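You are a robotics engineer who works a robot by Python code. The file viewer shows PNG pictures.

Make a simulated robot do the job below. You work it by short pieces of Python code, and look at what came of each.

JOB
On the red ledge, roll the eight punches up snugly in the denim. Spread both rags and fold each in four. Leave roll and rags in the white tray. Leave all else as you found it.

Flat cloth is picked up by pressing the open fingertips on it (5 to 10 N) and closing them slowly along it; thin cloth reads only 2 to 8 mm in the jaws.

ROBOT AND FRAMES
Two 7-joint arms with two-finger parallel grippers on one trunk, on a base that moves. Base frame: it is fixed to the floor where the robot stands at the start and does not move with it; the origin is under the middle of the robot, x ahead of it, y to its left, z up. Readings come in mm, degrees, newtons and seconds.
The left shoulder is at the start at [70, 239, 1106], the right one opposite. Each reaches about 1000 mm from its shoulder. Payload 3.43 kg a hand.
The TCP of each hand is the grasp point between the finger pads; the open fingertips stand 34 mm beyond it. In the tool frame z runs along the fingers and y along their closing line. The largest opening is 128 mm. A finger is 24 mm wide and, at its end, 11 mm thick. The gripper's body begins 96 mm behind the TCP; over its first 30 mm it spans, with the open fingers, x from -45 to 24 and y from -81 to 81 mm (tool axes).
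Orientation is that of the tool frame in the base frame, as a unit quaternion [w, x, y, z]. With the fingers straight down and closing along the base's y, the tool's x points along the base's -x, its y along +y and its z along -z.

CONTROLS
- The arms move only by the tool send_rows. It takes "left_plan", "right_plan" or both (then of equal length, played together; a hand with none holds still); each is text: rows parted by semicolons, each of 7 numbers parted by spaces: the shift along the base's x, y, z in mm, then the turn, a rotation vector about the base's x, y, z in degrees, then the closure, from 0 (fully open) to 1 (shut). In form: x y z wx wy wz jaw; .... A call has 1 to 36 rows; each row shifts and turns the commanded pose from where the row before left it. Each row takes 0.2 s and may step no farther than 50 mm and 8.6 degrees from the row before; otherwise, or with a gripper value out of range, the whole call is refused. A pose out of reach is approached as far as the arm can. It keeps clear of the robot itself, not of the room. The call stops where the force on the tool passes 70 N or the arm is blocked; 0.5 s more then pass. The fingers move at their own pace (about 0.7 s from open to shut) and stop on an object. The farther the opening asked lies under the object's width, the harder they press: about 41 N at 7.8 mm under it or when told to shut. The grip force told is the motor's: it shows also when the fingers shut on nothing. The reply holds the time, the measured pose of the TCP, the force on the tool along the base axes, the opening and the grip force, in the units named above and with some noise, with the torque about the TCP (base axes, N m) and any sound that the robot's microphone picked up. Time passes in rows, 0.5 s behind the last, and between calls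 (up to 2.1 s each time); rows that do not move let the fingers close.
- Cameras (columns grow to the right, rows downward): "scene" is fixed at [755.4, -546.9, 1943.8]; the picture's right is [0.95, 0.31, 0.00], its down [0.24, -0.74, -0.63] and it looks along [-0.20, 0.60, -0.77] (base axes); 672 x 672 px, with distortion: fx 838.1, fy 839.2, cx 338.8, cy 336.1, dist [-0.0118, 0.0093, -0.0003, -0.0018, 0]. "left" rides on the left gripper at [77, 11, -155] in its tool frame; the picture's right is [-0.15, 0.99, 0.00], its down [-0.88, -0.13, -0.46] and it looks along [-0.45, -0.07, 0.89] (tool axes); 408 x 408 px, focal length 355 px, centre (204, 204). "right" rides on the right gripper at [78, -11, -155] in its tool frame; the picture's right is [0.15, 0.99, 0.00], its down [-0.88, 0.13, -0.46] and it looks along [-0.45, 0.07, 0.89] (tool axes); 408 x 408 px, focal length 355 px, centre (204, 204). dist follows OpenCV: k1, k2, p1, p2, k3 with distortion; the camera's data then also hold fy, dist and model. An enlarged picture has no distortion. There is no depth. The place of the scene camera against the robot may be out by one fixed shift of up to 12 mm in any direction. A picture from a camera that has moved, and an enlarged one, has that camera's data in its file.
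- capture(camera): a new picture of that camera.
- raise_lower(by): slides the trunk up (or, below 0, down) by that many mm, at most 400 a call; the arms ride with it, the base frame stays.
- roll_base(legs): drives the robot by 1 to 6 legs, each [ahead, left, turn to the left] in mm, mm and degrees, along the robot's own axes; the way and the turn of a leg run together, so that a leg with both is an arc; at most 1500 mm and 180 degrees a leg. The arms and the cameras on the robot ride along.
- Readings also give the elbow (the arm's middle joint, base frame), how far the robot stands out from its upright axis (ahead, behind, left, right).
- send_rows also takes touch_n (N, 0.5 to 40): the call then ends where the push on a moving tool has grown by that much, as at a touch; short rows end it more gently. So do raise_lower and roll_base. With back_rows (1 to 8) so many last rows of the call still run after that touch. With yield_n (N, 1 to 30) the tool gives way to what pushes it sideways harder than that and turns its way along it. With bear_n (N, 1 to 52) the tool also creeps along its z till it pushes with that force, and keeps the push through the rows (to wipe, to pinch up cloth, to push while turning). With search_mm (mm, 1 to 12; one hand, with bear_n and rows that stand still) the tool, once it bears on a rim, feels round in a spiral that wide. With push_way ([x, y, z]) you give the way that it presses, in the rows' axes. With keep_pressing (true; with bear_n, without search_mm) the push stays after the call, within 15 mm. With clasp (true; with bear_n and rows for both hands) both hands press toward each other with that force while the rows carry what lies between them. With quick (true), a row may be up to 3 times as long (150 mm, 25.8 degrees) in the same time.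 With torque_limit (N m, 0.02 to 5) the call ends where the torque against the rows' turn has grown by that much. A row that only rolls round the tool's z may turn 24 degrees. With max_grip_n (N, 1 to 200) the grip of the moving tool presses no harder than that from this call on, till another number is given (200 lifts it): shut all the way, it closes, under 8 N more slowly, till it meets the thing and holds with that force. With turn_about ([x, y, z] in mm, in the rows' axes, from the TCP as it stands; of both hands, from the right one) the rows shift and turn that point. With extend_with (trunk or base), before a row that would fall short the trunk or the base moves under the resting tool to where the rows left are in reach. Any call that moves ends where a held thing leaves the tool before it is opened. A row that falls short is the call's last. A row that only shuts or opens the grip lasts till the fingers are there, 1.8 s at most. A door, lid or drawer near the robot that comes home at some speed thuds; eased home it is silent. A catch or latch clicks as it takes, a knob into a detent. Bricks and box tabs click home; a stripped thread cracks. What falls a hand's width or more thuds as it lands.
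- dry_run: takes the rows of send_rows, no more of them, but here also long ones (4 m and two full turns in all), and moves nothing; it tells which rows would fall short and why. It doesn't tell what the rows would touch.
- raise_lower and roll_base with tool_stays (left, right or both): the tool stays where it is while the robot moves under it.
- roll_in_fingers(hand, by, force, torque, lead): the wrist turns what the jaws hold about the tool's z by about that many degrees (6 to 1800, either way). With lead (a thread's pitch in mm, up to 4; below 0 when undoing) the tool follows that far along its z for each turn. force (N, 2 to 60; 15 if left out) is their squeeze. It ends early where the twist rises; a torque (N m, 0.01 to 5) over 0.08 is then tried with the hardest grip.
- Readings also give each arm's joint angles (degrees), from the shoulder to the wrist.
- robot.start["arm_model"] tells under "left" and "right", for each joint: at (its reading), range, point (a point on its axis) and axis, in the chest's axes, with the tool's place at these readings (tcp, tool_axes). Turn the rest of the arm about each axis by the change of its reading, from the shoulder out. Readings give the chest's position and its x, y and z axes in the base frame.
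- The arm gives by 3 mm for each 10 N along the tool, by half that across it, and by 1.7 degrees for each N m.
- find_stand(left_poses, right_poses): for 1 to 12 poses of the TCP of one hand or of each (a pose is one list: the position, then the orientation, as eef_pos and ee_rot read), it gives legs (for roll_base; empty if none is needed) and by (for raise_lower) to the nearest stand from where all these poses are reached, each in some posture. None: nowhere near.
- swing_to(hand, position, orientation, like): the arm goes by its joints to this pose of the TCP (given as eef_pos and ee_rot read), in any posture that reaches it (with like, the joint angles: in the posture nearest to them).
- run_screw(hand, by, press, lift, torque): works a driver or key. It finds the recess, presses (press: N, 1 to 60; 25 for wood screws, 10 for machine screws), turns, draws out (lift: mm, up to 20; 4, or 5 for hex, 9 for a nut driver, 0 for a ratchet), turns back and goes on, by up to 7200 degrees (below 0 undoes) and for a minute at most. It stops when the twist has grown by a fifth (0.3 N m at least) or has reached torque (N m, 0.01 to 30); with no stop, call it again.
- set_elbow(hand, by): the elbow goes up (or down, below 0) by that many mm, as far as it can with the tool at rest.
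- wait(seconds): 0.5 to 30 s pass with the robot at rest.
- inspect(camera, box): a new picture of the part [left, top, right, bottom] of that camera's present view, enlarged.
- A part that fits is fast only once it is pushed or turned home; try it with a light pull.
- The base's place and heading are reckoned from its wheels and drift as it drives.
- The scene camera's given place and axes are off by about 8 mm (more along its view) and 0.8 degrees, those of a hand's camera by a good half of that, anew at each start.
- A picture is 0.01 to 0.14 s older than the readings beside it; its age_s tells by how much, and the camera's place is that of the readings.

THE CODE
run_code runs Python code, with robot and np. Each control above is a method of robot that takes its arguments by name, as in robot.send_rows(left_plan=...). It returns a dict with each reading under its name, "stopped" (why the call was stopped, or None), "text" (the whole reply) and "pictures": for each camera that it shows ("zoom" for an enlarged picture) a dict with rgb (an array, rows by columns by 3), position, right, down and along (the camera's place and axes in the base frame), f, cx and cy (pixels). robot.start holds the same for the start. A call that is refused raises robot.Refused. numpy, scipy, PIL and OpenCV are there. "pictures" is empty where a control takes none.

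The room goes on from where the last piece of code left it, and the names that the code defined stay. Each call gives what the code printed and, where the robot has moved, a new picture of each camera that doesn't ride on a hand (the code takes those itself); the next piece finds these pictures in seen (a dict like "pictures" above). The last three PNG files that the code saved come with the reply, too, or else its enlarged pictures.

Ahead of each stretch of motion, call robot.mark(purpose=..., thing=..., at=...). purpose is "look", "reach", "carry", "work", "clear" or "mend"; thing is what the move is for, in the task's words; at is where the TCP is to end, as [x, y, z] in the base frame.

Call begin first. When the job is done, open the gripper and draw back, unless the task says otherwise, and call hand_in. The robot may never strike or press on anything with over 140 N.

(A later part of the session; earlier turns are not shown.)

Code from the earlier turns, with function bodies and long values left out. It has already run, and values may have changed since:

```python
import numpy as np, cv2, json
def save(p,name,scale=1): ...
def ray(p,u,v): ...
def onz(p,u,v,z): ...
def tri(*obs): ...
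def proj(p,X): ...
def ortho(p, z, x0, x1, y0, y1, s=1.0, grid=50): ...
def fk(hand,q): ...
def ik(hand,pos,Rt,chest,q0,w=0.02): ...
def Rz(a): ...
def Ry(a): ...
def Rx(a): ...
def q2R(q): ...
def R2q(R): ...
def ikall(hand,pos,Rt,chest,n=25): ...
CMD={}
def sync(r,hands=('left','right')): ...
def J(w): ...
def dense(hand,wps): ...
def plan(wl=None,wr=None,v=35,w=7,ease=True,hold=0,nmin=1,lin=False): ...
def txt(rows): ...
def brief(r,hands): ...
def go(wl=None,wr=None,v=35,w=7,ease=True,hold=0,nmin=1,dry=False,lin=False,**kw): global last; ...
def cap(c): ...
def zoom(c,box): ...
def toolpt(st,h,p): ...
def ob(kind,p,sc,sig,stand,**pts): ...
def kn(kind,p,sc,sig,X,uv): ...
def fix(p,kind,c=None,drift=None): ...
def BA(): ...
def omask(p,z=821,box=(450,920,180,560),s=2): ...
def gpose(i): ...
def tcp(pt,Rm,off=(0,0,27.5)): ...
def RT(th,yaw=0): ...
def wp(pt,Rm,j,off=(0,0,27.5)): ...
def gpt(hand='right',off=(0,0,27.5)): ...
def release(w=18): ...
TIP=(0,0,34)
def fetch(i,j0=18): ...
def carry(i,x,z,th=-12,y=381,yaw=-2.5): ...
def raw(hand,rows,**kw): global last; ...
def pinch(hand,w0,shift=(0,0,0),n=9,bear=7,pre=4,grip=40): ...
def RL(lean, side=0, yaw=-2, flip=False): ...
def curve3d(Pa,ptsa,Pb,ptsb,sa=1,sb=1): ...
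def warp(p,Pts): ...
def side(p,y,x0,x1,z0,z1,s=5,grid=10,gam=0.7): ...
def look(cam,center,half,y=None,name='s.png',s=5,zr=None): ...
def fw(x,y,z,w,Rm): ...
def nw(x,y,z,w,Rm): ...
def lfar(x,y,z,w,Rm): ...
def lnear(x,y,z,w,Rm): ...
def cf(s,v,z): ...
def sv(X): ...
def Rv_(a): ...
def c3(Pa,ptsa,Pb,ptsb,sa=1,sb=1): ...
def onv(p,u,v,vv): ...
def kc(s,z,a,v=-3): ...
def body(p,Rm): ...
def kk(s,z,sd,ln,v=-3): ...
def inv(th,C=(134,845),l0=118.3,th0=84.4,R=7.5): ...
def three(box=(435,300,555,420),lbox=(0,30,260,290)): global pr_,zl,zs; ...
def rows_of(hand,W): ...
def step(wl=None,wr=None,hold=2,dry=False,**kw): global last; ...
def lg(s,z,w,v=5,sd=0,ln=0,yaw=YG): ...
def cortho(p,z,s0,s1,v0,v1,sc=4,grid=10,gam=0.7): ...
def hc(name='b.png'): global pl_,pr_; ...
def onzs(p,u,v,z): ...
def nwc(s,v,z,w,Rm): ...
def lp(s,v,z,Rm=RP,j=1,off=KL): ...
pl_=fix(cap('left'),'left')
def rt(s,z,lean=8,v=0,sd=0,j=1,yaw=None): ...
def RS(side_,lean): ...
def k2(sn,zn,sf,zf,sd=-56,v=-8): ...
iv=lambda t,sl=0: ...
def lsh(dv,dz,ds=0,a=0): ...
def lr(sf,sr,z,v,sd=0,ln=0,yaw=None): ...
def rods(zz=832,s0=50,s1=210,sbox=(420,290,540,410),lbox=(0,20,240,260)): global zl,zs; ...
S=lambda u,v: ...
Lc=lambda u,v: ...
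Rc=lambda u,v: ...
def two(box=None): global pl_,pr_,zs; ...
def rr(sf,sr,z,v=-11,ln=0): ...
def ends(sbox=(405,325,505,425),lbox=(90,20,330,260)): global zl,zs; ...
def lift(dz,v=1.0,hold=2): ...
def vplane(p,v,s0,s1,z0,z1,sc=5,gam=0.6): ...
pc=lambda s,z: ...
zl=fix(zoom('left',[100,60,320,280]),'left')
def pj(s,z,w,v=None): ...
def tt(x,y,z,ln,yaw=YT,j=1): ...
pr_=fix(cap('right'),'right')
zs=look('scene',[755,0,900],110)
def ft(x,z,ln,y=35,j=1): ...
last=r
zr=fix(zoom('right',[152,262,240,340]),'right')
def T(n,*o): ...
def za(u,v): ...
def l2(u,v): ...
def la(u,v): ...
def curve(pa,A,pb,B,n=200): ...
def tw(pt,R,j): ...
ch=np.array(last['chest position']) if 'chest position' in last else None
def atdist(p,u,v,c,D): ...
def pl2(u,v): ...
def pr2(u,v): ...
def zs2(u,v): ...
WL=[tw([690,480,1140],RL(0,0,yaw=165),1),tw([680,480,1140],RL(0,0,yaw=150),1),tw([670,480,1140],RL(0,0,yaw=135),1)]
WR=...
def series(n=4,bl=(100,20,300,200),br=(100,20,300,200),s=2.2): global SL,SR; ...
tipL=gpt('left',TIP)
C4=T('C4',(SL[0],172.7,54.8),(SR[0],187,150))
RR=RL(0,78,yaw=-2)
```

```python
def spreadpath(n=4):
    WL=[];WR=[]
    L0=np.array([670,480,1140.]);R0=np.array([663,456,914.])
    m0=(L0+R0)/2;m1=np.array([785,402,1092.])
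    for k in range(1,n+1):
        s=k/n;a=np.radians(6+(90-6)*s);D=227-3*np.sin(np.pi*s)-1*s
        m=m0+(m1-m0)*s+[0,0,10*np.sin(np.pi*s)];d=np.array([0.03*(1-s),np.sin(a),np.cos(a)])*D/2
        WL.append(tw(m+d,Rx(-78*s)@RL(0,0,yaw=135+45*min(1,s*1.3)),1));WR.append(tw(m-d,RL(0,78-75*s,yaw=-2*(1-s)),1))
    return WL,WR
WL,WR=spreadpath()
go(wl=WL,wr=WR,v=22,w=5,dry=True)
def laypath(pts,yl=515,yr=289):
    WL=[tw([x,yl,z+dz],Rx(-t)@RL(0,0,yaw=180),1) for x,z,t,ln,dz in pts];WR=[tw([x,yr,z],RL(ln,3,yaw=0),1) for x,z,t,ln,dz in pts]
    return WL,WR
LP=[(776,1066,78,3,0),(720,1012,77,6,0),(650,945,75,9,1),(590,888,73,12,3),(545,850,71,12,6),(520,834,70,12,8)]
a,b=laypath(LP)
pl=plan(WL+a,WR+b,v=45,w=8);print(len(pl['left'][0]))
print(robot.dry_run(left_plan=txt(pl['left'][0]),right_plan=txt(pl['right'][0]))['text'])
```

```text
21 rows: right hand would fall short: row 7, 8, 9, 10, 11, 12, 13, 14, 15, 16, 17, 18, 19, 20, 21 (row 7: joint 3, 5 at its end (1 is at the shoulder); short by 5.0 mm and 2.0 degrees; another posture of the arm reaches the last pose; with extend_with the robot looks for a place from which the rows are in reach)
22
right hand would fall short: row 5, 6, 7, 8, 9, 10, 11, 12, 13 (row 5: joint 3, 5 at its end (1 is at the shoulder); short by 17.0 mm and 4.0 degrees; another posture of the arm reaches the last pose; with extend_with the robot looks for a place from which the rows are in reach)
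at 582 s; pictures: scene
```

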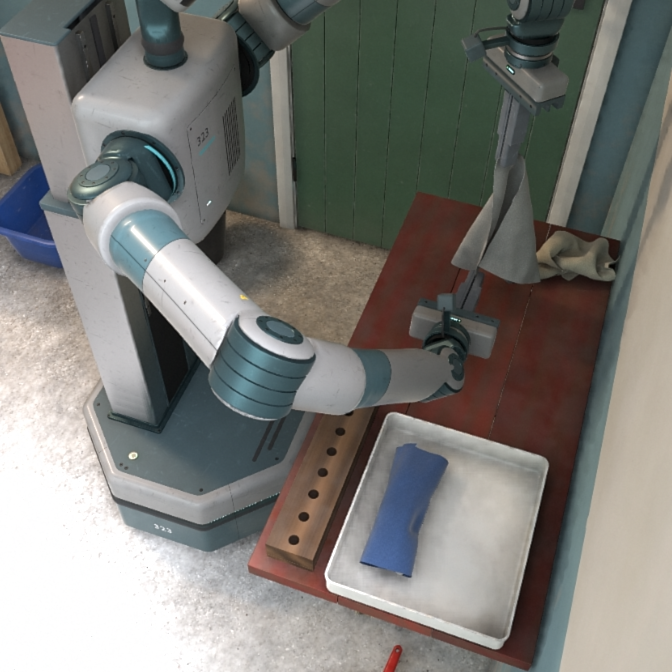

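```python
def spreadpath(yaws,sides,m1=(785,402,1092.),xs=None):
    n=len(yaws);WL=[];WR=[]
    L0=np.array([670,480,1140.]);R0=np.array([663,456,914.])
    m0=(L0+R0)/2;m1=np.array(m1,float)
    for k in range(1,n+1):
        s=k/n;a=np.radians(6+(90-6)*s);D=227-4*np.sin(np.pi*s)-1*s
        m=m0+(m1-m0)*s+[0,0,10*np.sin(np.pi*s)]
        if xs: m[0]=xs[k-1]
        d=np.array([0.03*(1-s),np.sin(a),np.cos(a)])*D/2
        WL.append(tw(m+d,Rx(-78*s)@RL(0,0,yaw=135+45*s),1));WR.append(tw(m-d,RL(0,sides[k-1],yaw=yaws[k-1]),1))
    return WL,WR
for yaws,sides in [([-20,-22,-10,0],[66,45,22,3]),([-35,-35,-18,0],[68,48,24,3]),([-45,-45,-22,0],[70,50,25,3]),([-55,-50,-25,0],[70,50,25,3])]:
    WL,WR=spreadpath(yaws,sides)
    print(yaws);go(wl=WL,wr=WR,v=22,w=6,dry=True)
    q0=np.array(last['right_joint angles'])
    for w_ in WR:
        q0,e,el=ik('right',w_[0],w_[1],ch,q0,w=0.3);print('   ',np.round(q0),round(e,1),np.round(el))
```

```text
[-20, -22, -10, 0]
18 rows: right hand would fall short: row 7, 8, 9, 10, 11, 12, 13, 14, 15, 16, 17, 18 (row 7: joint 3, 5 at its end (1 is at the shoulder); short by 7.0 mm and 2.0 degrees; another posture of the arm reaches the last pose; with extend_with the robot looks for a place from which the rows are in reach)
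    [ 119.   45. -141.  114. -133.  -15.   46.] 0.1 [ 429.  -52. 1242.]
    [ 131.   39. -147.  108. -164.  -18.   87.] 42.3 [ 415.  -22. 1313.]
    [ 128.   32. -147.   83. -164.  -50.   87.] 128.1 [ 450.   25. 1316.]
    [ 105.    8. -147.    2. -164. -115.  100.] 169.6 [ 558.  190. 1191.]
[-35, -35, -18, 0]
21 rows: every row is in reach
    [  96.   56. -107.  125. -146.   17.   56.] 0.6 [ 405. -101. 1124.]
    [103.  53. -96. 114. -88.  43.   8.] 0.6 [ 415.  -89. 1166.]
    [108.  39. -92.  85. -66.  79. -25.] 0.3 [ 473.  -10. 1218.]
    [115.  23. -98.  60. -68. 101. -51.] 0.3 [ 509.   98. 1276.]
[-45, -45, -22, 0]
24 rows: every row is in reach
    [  88.   55.  -99.  132. -163.   34.   72.] 0.7 [ 410.  -97. 1091.]
    [ 103.   53.  -96.  120. -105.   44.   32.] 0.5 [ 414.  -90. 1166.]
    [105.  40. -87.  88. -70.  80. -19.] 0.4 [ 474.  -17. 1202.]
    [113.  23. -94.  60. -71. 103. -51.] 0.3 [ 513.   97. 1266.]
[-55, -50, -25, 0]
26 rows: every row is in reach
    [  77.   51.  -87.  137. -164.   53.   73.] 1.1 [ 426.  -78. 1044.]
    [  92.   52.  -83.  123. -112.   55.   38.] 0.4 [ 425.  -85. 1124.]
    [ 99.  40. -76.  89. -77.  85. -13.] 0.4 [ 483.  -15. 1170.]
    [110.  23. -86.  60. -77. 107. -50.] 0.3 [ 521.   97. 1247.]
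at 582 s; pictures: scene
```

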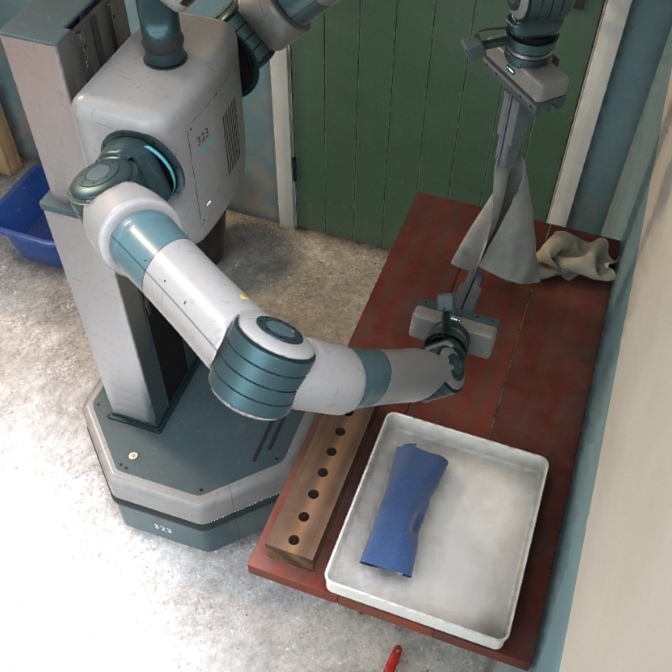

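```python
robot.mark(purpose='work',thing='grey rag (spread it)',at=[785,289,1126])
WL,WR=spreadpath([-40,-38,-18,0],[69,49,25,3])
r=robot.dry_run(**{h+'_plan':txt(x[0]) for h,x in plan(WL,WR,v=22,w=6).items()})['text'];print(r)
if 'every row' in r:
    go(wl=WL,wr=WR,v=22,w=6,hold=3)
    two([400,90,672,400])
```

```text
every row is in reach
t=587.5 stopped=None
 left pos [ 784.6  548.7 1098.6] err [-0.4  0.4 -0.5] [-0.4  0.4 -0.1] F [0.9, 0.9, -1.9] T [-0.36, -0.09, -0.18] w 1.7 g 40.9 q [ 81  36 -66  76 144 -60 116] el [498.0, 946.0, 1064.0]
 right pos [ 785.4  287.4 1125.8] err [ 0.4  0.2 -0.2] [-0.1  0.  -0.2] F [-0.5, 0.0, -0.1] T [0.04, -0.08, -0.07] w 2.0 g 40.9 q [115  24 -96  62 -70 102 -50] el [508.0, 93.0, 1274.0]
 left joints allow a turn about the tool's z of: [300.0, -60.0] | right joints allow a turn about the tool's z of: [240.0, -120.0]
at 587 s; pictures: scene, b.png, a.png
```

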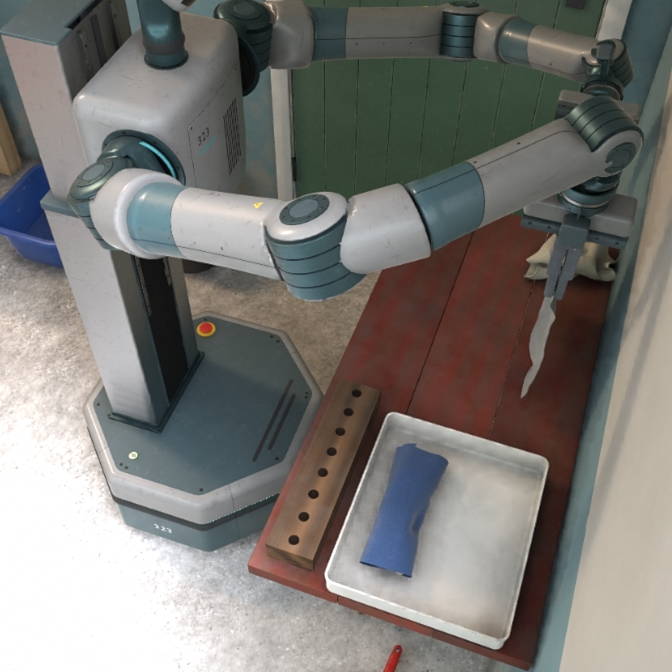

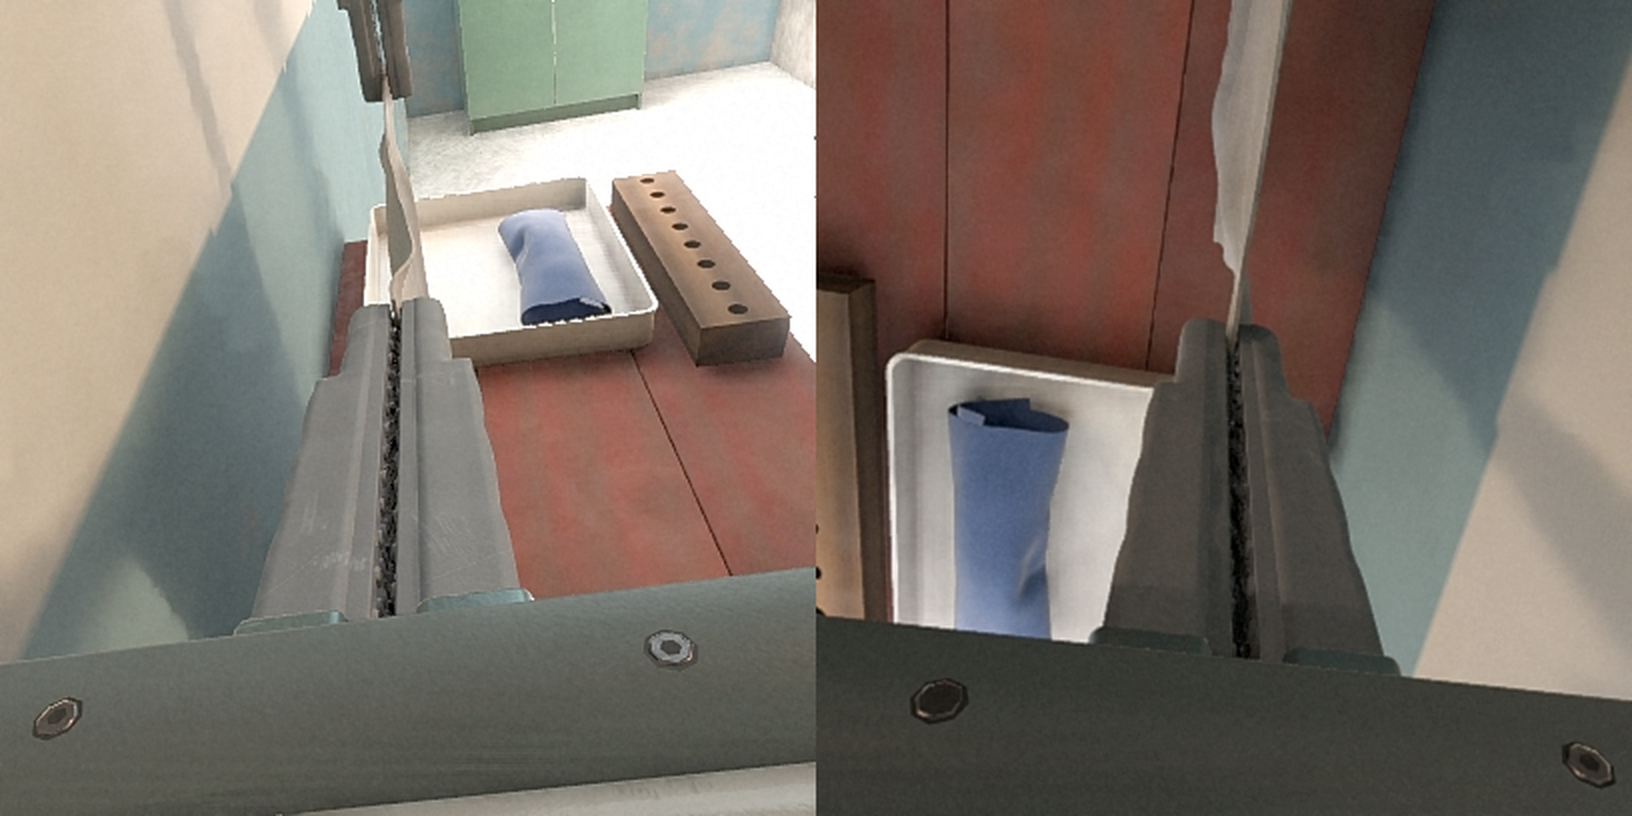

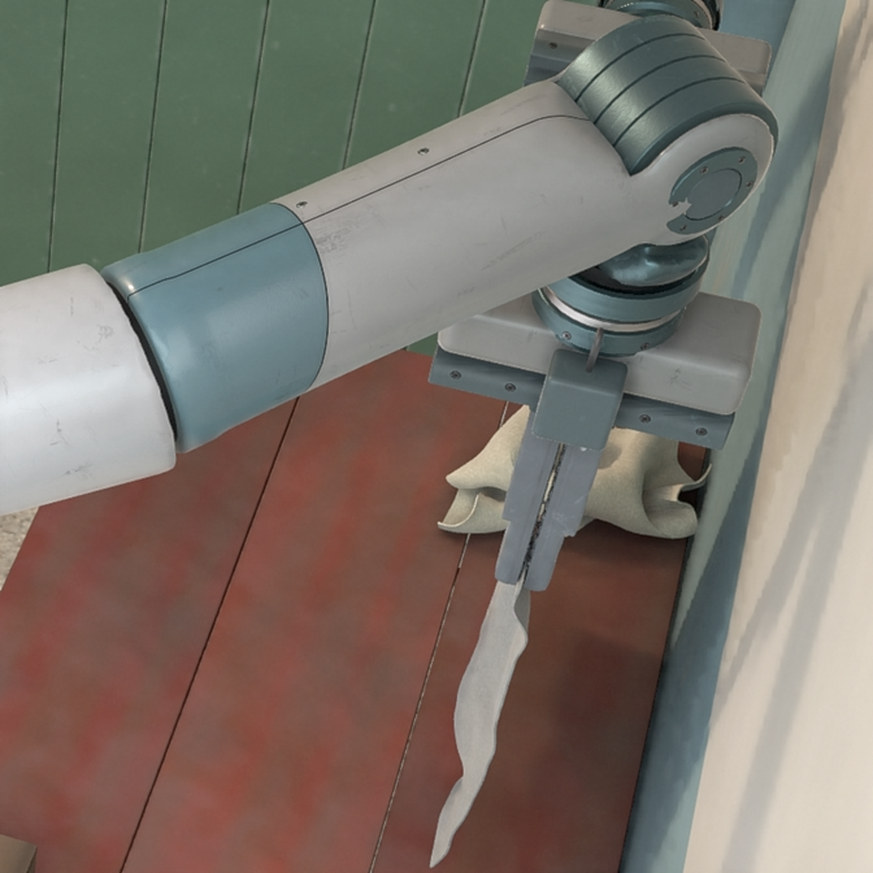

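```python
o,d=ray(*zs2(432,867))
for y in (265,275,285): print(o+d*(y-o[1])/d[1])
LP=[(778,1066,78,3,0),(722,1012,77,6,0),(652,945,75,9,1),(590,888,73,12,3),(545,850,71,12,6),(518,835,70,12,8)]
a,b=laypath(LP)
go(wl=a,wr=b,v=24,dry=True)
for w_ in a: print({k:np.round(w_[0]+w_[1]@np.array(v_)) for k,v_ in {'b3':[-45,-81,-96],'b4':[-45,81,-96],'low':[-45,0,-126],'tip':[-12,0,34]}.items()})
```

```text
[785.7 265.  873.3]
[786.1 275.  860.1]
[786.5 285.  846.9]
18 rows: every row is in reach
{'b3': array([ 859.,  652., 1049.]), 'b4': array([ 697.,  652., 1049.]), 'low': array([ 778.,  681., 1055.]), 'tip': array([ 778.,  517., 1054.])}
{'b3': array([803., 652., 997.]), 'b4': array([641., 652., 997.]), 'low': array([ 722.,  681., 1004.]), 'tip': array([ 722.,  518., 1000.])}
{'b3': array([733., 652., 936.]), 'b4': array([571., 652., 936.]), 'low': array([652., 681., 944.]), 'tip': array([652., 518., 934.])}
{'b3': array([671., 652., 886.]), 'b4': array([509., 652., 886.]), 'low': array([590., 681., 895.]), 'tip': array([590., 519., 880.])}
{'b3': array([626., 653., 856.]), 'b4': array([464., 653., 856.]), 'low': array([545., 681., 866.]), 'tip': array([545., 519., 845.])}
{'b3': array([599., 653., 845.]), 'b4': array([437., 653., 845.]), 'low': array([518., 681., 855.]), 'tip': array([518., 519., 832.])}
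at 587 s; pictures: scene
```

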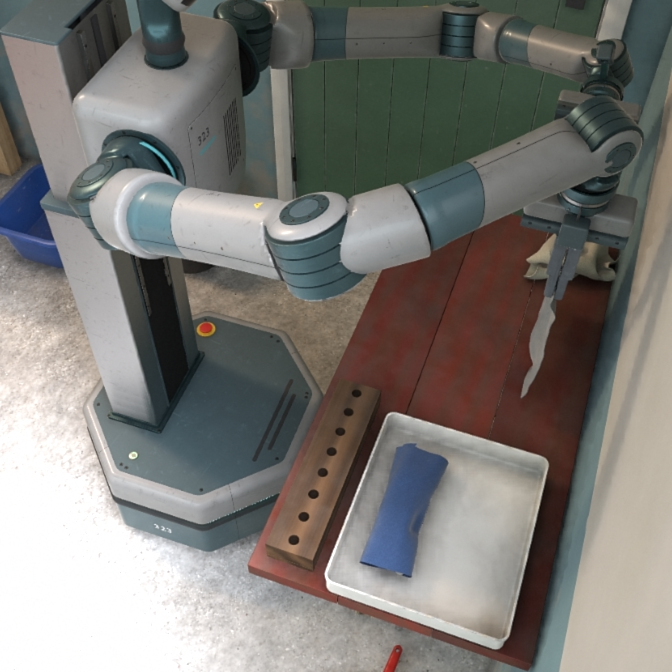

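```python
robot.mark(purpose='work',thing='grey rag (spread it)',at=[511,289,868])
go(wl=a,wr=b,v=22,hold=1)
two([370,240,600,470])
```

```text
t=592.3 stopped=None
 left pos [517.5 547.6 853.9] err [-0.5  0.7 -0.7] [-0.3  0.4  0. ] F [1.2, 0.9, -1.7] T [-0.39, -0.03, -0.22] w 1.7 g 41.1 q [ 59  58 -81 125 123 -27 119] el [355.0, 1064.0, 980.0]
 right pos [510.9 287.1 868.8] err [-0.  -0.2  0.6] [-0.2 -0.2 -0.2] F [0.0, 0.1, -0.1] T [0.05, 0.04, 0.0] w 2.0 g 41.0 q [ 102   47 -106  142 -103   78    7] el [448.0, -57.0, 1162.0]
 left joints allow a turn about the tool's z of: [310.0, -90.0] | right joints allow a turn about the tool's z of: [170.0, -180.0]
at 592 s; pictures: scene, b.png, a.png
```

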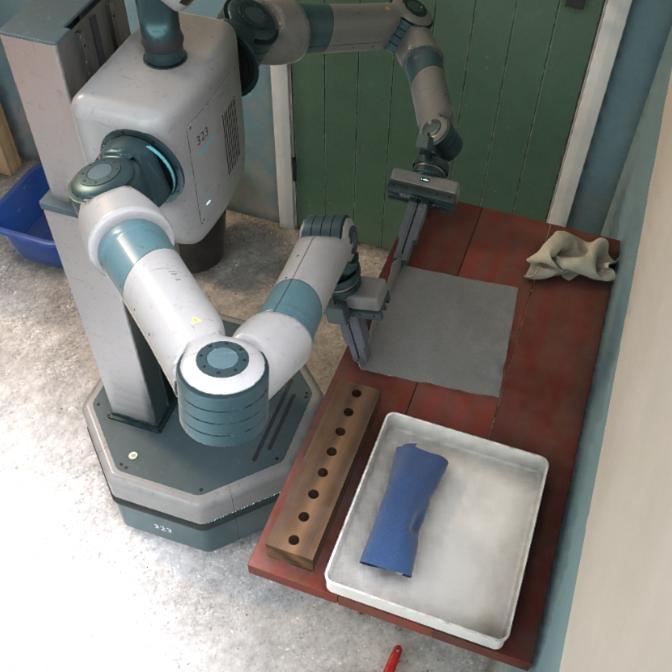

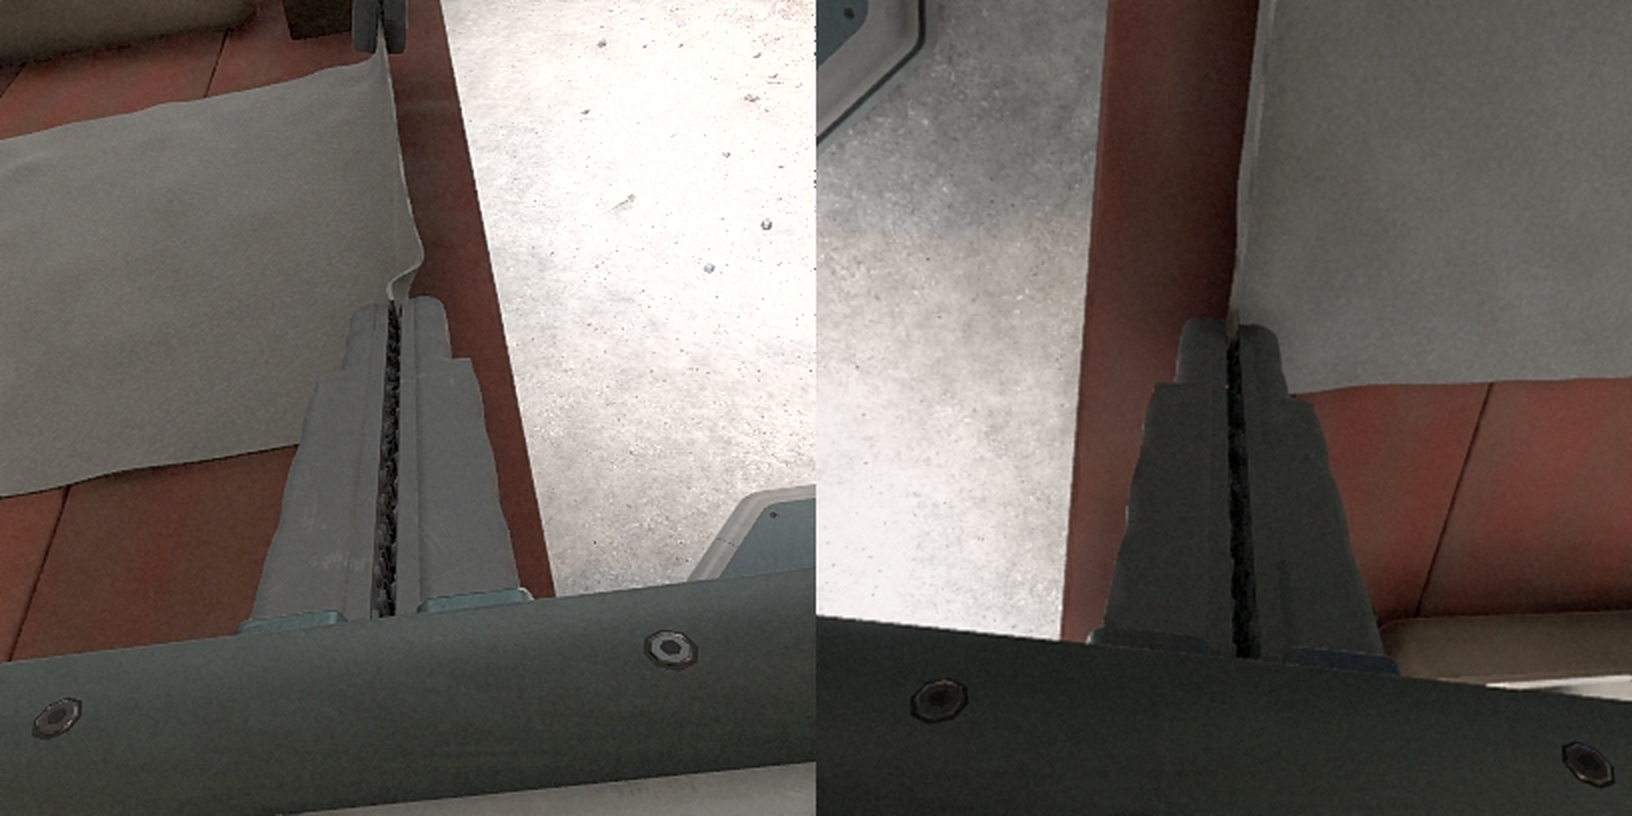

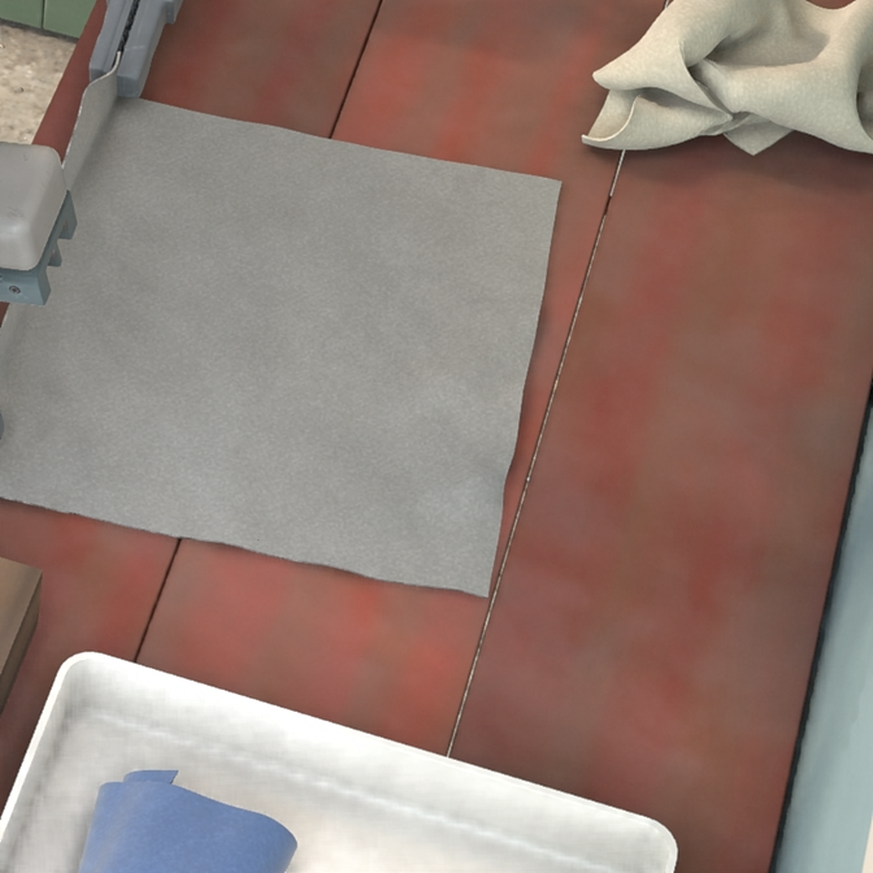

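```python
FL=onz(zs,561/1.3,181/1.3,822);FR=onz(zs,488/1.3,597/1.3,822);print(FL,FR,np.linalg.norm(FL-FR))
print(onz(zs,140/1.3,98/1.3,822),onz(zs,0,497/1.3,822))
robot.mark(purpose='clear',thing='grey rag',at=[540,289,930])
RLl=Rx(-70)@RL(0,0,yaw=180)
WL=[tw([506,515,844],RLl,J(24)),tw([500,545,868],RLl,J(32)),tw([530,570,925],Rx(-55)@RL(0,0,yaw=180),J(30))]
WR=[tw([506,289,837],RL(12,3,yaw=0),J(24)),tw([500,289,862],RL(12,3,yaw=0),J(32)),tw([545,289,915],RL(8,2,yaw=0),J(30))]
go(wl=WL,wr=WR,v=[5,16,30],w=6)
two([340,240,570,470])
```

```text
[734.6 544.9 822. ] [751.9 292.6 822. ] 252.88956599278137
[527.9 532.5 822. ] [536.3 275.8 822. ]
t=593.8 stopped=None
 left pos [500.7 568.5 869.1] err [-29.3 -29.4 -75.4] [-15.2   0.   -0.1] F [1.1, 0.8, -2.4] T [-0.49, -0.02, -0.15] w 29.9 g 0.0 q [ 58  63 -80 128 124 -28 118] el [332.0, 1082.0, 994.0]
 right pos [497.8 287.9 875. ] err [-42.5   0.1 -73.6] [ 0.8 -4.  -0.4] F [-0.1, -0.3, 0.0] T [0.07, -0.01, 0.01] w 29.9 g 0.2 q [ 103   47 -106  144 -102   78    9] el [448.0, -56.0, 1169.0]
 right hand out of reach, approached as far as the arm can: row 5 (row 5: joint 4 at its end (1 is at the shoulder); short by 12.0 mm and 0.0 degrees) | left joints allow a turn about the tool's z of: [310.0, -90.0] | right joints allow a turn about the tool's z of: [160.0, -180.0]
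at 594 s; pictures: scene, b.png, a.png
```

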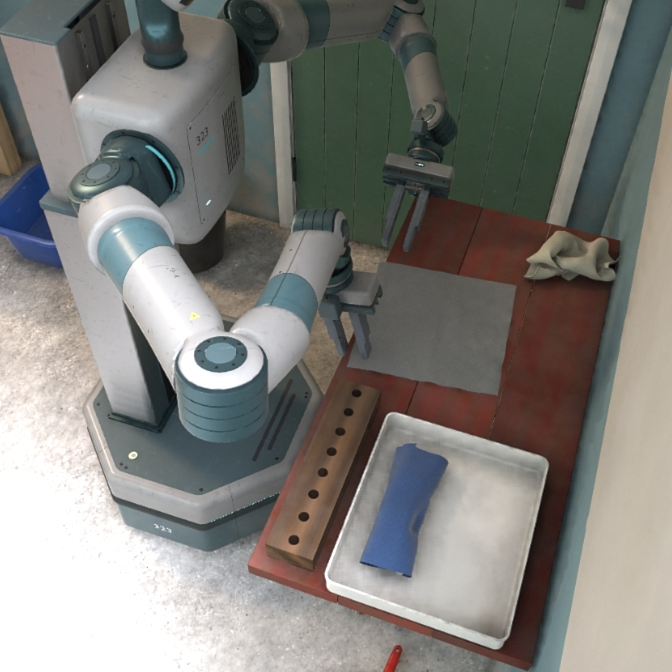

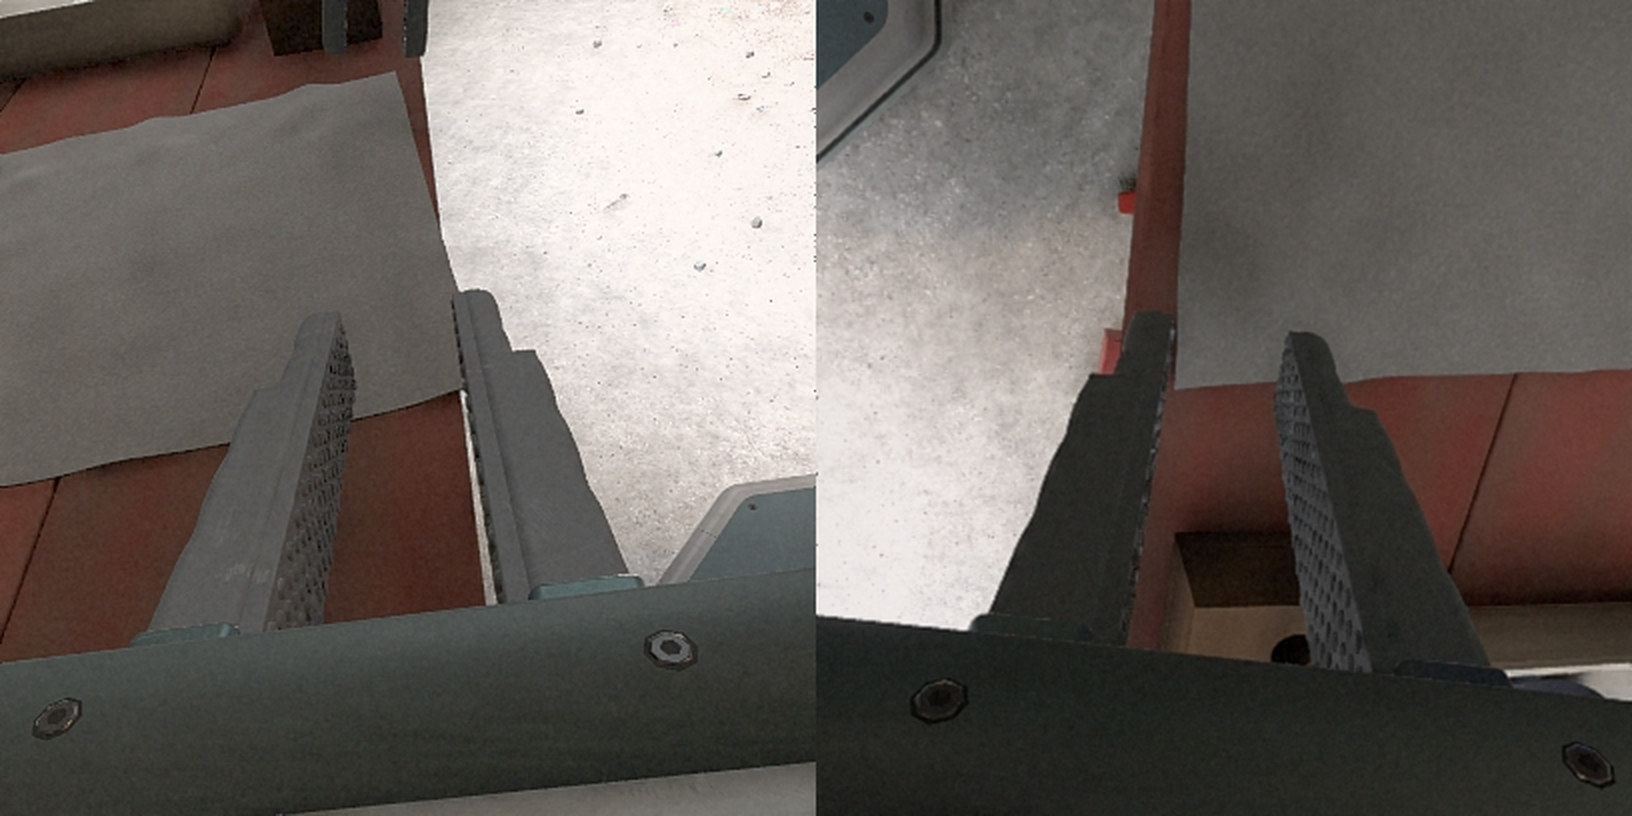

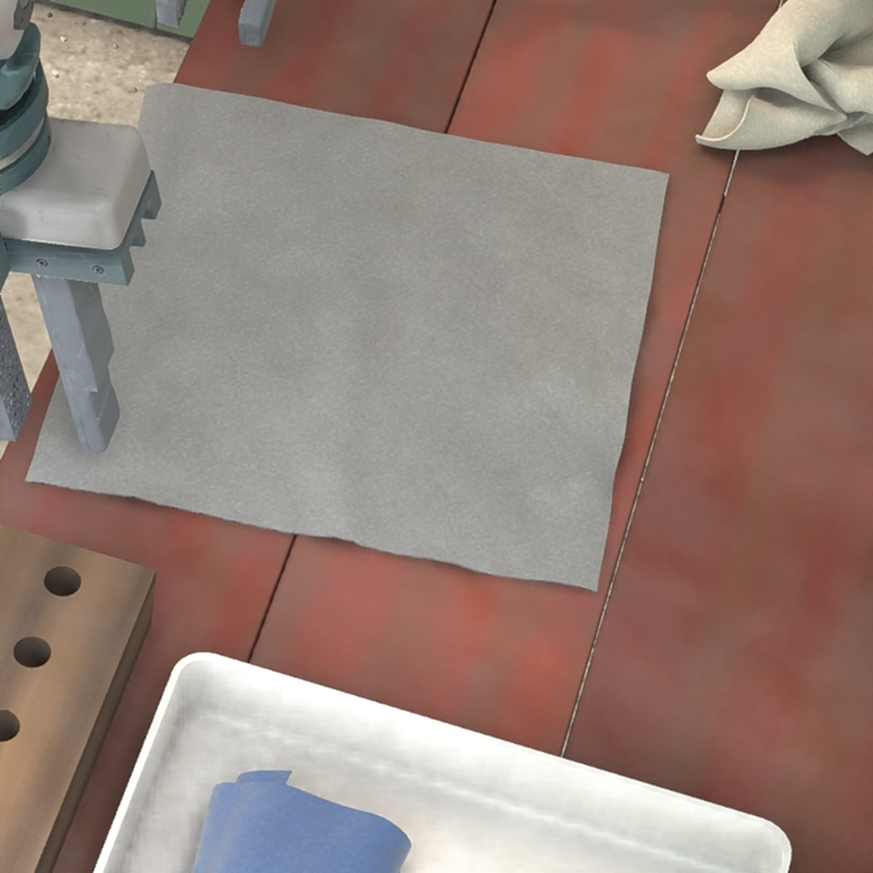

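```python
sync(last); 
FL=onz(zs,668/1.3,174/1.3,822);FR=onz(zs,597/1.3,591/1.3,822);NR=onz(zs,26/1.3,482/1.3,822);NL=onz(zs,146/1.3,86/1.3,820)
print(FL,FR,NR,NL,[round(np.linalg.norm(a_-b_)) for a_,b_ in ((FL,FR),(FR,NR),(NR,NL),(NL,FL))])
print('NR by right cam',onz(*pr2(1175,389),822),'left cam',onz(*pl2(396,72),822))
ev=(FL-FR)/np.linalg.norm(FL-FR);nv=np.array([ev[1],-ev[0],0]);yawR=np.degrees(np.arctan2(nv[1],nv[0]));print(yawR)
PL=FL-16*ev;PR=FR+16*ev
RV=RL(0,0,yaw=yawR)
robot.mark(purpose='reach',thing='grey rag (far corners)',at=[PR[0],PR[1],860])
WL=[tw([520,560,900],Rx(-55)@RL(0,0,yaw=165),J(30)),tw([590,555,925],Rx(-28)@RL(0,0,yaw=115),J(28)),tw([680,545,905],Rx(-8)@RL(0,0,yaw=50),J(26)),tw([PL[0],PL[1],850],RV,J(26))]
WR=[tw([535,292,880],RL(8,2,yaw=0),J(30)),tw([610,298,900],RL(5,1,yaw=1),J(28)),tw([695,306,890],RL(2,0,yaw=3),J(26)),tw([PR[0],PR[1],850],RV,J(26))]
go(wl=WL,wr=WR,v=35,w=8,dry=True)
```

```text
[730.4 548.3 822. ] [749.1 295.1 822. ] [496.8 271.2 822. ] [474.8 525.  820. ] [254, 253, 255, 257]
NR by right cam [495.6 271.9 822. ] left cam [497.4 265.8 822. ]
4.225955216065427
26 rows: every row is in reach
at 594 s; pictures: scene
```

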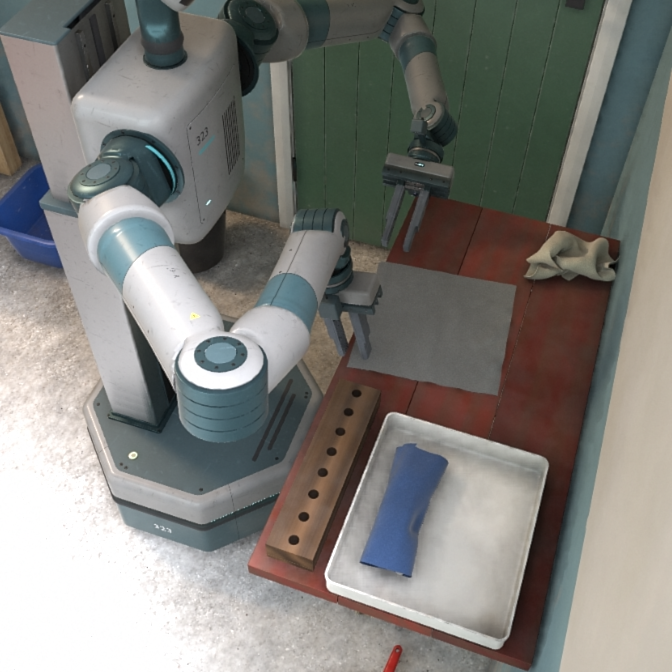

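```python
go(wl=WL,wr=WR,v=35,w=8)
def marks(pts_l,pts_r,box=(130,90,280,240),s=5,gam=0.6,name='b.png'):
    global pl_,pr_,zl,zr
    out=[]
    zl=fix(zoom('left',list(box)),'left');zr=fix(zoom('right',list(box)),'right')
    for p,pts in ((zl,pts_l),(zr,pts_r)):
        im=cv2.resize((255*(p['rgb']/255.)**gam).astype(np.uint8),None,fx=2,fy=2,interpolation=cv2.INTER_CUBIC)
        for X in pts:
            c=proj(p,X)*2;cv2.circle(im,(int(c[0]),int(c[1])),3,(255,255,0),1)
        out.append(im)
    save(np.hstack(out),name,1)
marks([FL-k*ev for k in (0,16,32,48)],[FR+k*ev for k in (0,16,32,48)])
```

```text
t=600.5 stopped=None
 left pos [730.7 532.2 883.8] err [-0.9 -0.1 -0.2] [-0.1  0.2  0.2] F [0.0, 0.9, -0.2] T [-0.16, 0.01, 0.01] w 26.9 g 0.1 q [ 92  19 -91  84  92 -90 -21] el [553.0, 824.0, 1122.0]
 right pos [748.8 311.4 884.5] err [0.9 0.3 0.5] [0.1 0.2 0.1] F [-0.5, -0.3, 0.6] T [0.05, -0.08, -0.01] w 26.9 g 0.2 q [ 100   29 -103   85  -81   82  -40] el [525.0, 57.0, 1165.0]
 left joints allow a turn about the tool's z of: [150.0, -190.0] | right joints allow a turn about the tool's z of: [220.0, -130.0]
at 601 s; pictures: scene, b.png
```

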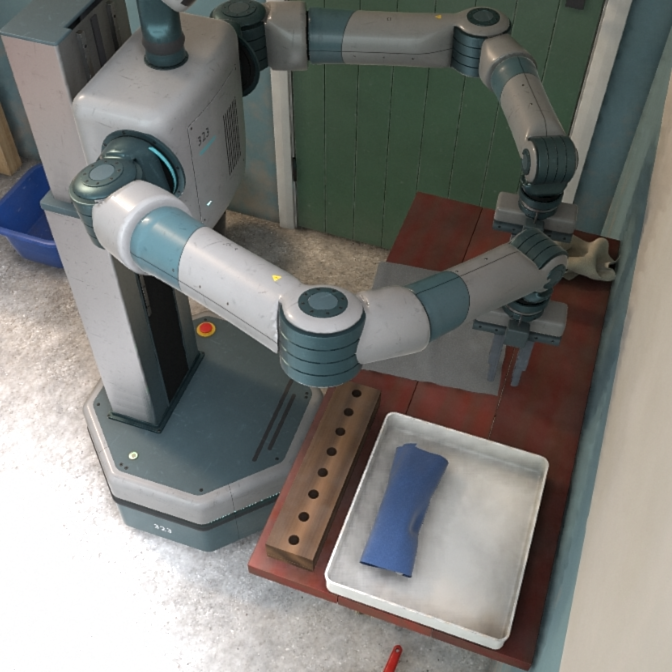

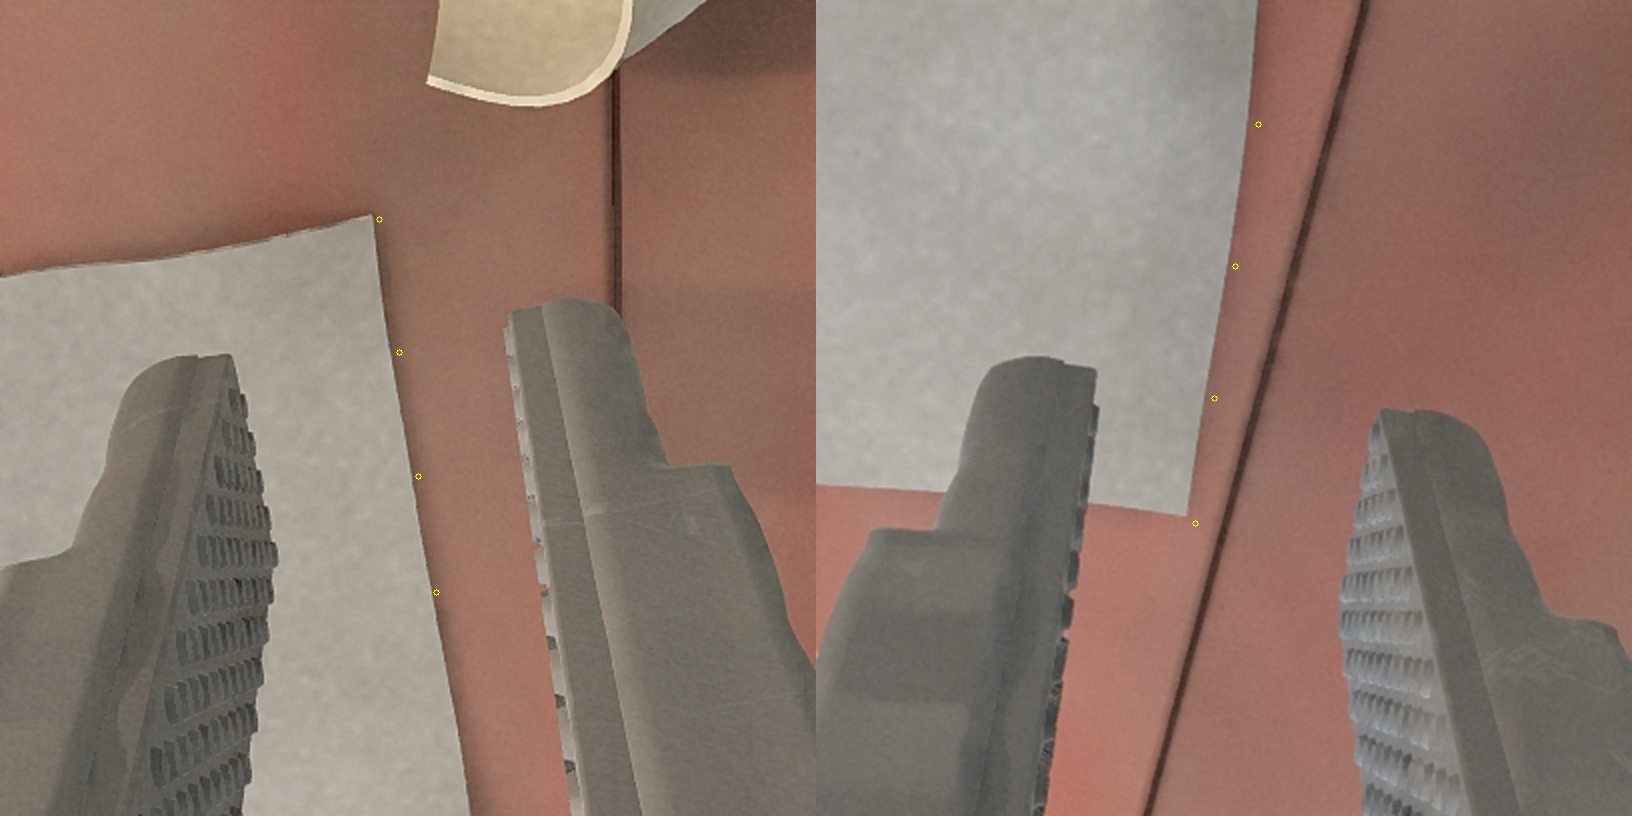

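```python
def pinch2(w0,shl,shr,n=7,bear=6,pre=3,grip=40):
    global last
    P={}
    for h,sh in (('left',shl),('right',shr)):
        rows=[[0,0,0,0,0,0,J(w0)]]*pre
        for k in range(1,n+1): rows.append(list(np.array(sh,float)/n)+[0,0,0,J(w0*(1-k/n))])
        rows+=[[0,0,0,0,0,0,1]]*2; P[h+'_plan']=txt(rows); CMD[h][2]=1
    r=robot.send_rows(**P,bear_n=bear,max_grip_n=grip); last=r; sync(r); brief(r,['left','right']); return r
def raw2(rl,rr_,**kw):
    global last
    r=robot.send_rows(left_plan=txt(rl),right_plan=txt(rr_),**kw); last=r
    CMD['left'][2]=rl[-1][6];CMD['right'][2]=rr_[-1][6]; sync(r); brief(r,['left','right']); return r
go(wl=[tw([*(PL-1*nv)[:2],824.5],RV,J(26))],wr=[tw([*(PR-3*nv)[:2],824],RV,J(26))],v=12)
robot.mark(purpose='work',thing='grey rag (first fold)',at=[510,290,864])
pinch2(26,-12*nv,-12*nv)
raw2([[-2,0,6,0,0,0,1],[-6,0,12,0,0,0,1]],[[-2,0,6,0,0,0,1],[-6,0,12,0,0,0,1]])
marks([],[])
```

```text
t=601.8 stopped=None
 left pos [730.2 532.2 858.7] err [-0.4 -0.1  0.2] [-0.1  0.2  0.2] F [-0.2, 1.0, 0.2] T [-0.2, -0.06, 0.02] w 26.9 g 0.1 q [ 90  19 -91  84  90 -88 -21] el [553.0, 824.0, 1106.0]
 right pos [745.3 310.5 857.9] err [ 0.4 -0.4 -0.1] [-0.   0.2  0.1] F [0.1, -0.3, 0.5] T [0.07, 0.02, 0.0] w 26.9 g 0.1 q [  98   29 -104   86  -83   80  -39] el [526.0, 55.0, 1151.0]
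 left joints allow a turn about the tool's z of: [150.0, -190.0] | right joints allow a turn about the tool's z of: [210.0, -130.0]
t=604.6 stopped=None
 left pos [719.  531.4 856.1] err [0. 0. 0.] [0. 0. 0.] F [2.0, 1.4, 6.1] T [-0.21, -0.04, 0.02] w 0.0 g 0.2 q [ 90  20 -91  87  90 -88 -18] el [552.0, 829.0, 1104.0]
 right pos [733.8 310.7 855.4] err [0. 0. 0.] [0. 0. 0.] F [2.1, -0.7, 4.8] T [0.1, 0.13, -0.01] w 0.0 g 1.2 q [  98   30 -104   89  -83   80  -37] el [523.0, 48.0, 1150.0]
 left joints allow a turn about the tool's z of: [150.0, -190.0] | right joints allow a turn about the tool's z of: [210.0, -130.0]
t=605.5 stopped=stopped in row 2 (left hand): the held thing left the tool; the commanded pose is now the measured one
 left pos [709.8 531.3 871.7] err [0. 0. 0.] [0. 0. 0.] F [-0.1, 1.0, -0.2] T [-0.17, -0.02, 0.0] w 0.0 g 0.0 q [ 91  20 -90  89  90 -89 -17] el [551.0, 833.0, 1112.0]
 right pos [725.1 310.2 871.7] err [0. 0. 0.] [0. 0. 0.] F [-0.3, -0.6, -0.1] T [0.12, -0.04, -0.01] w 0.0 g 0.0 q [  99   31 -104   91  -82   81  -36] el [519.0, 43.0, 1159.0]
 left joints allow a turn about the tool's z of: [150.0, -190.0] | right joints allow a turn about the tool's z of: [210.0, -130.0] | stopped in row 2 (left hand): the held thing left the tool; the commanded pose is now the measured one
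at 605 s; pictures: scene, b.png
```

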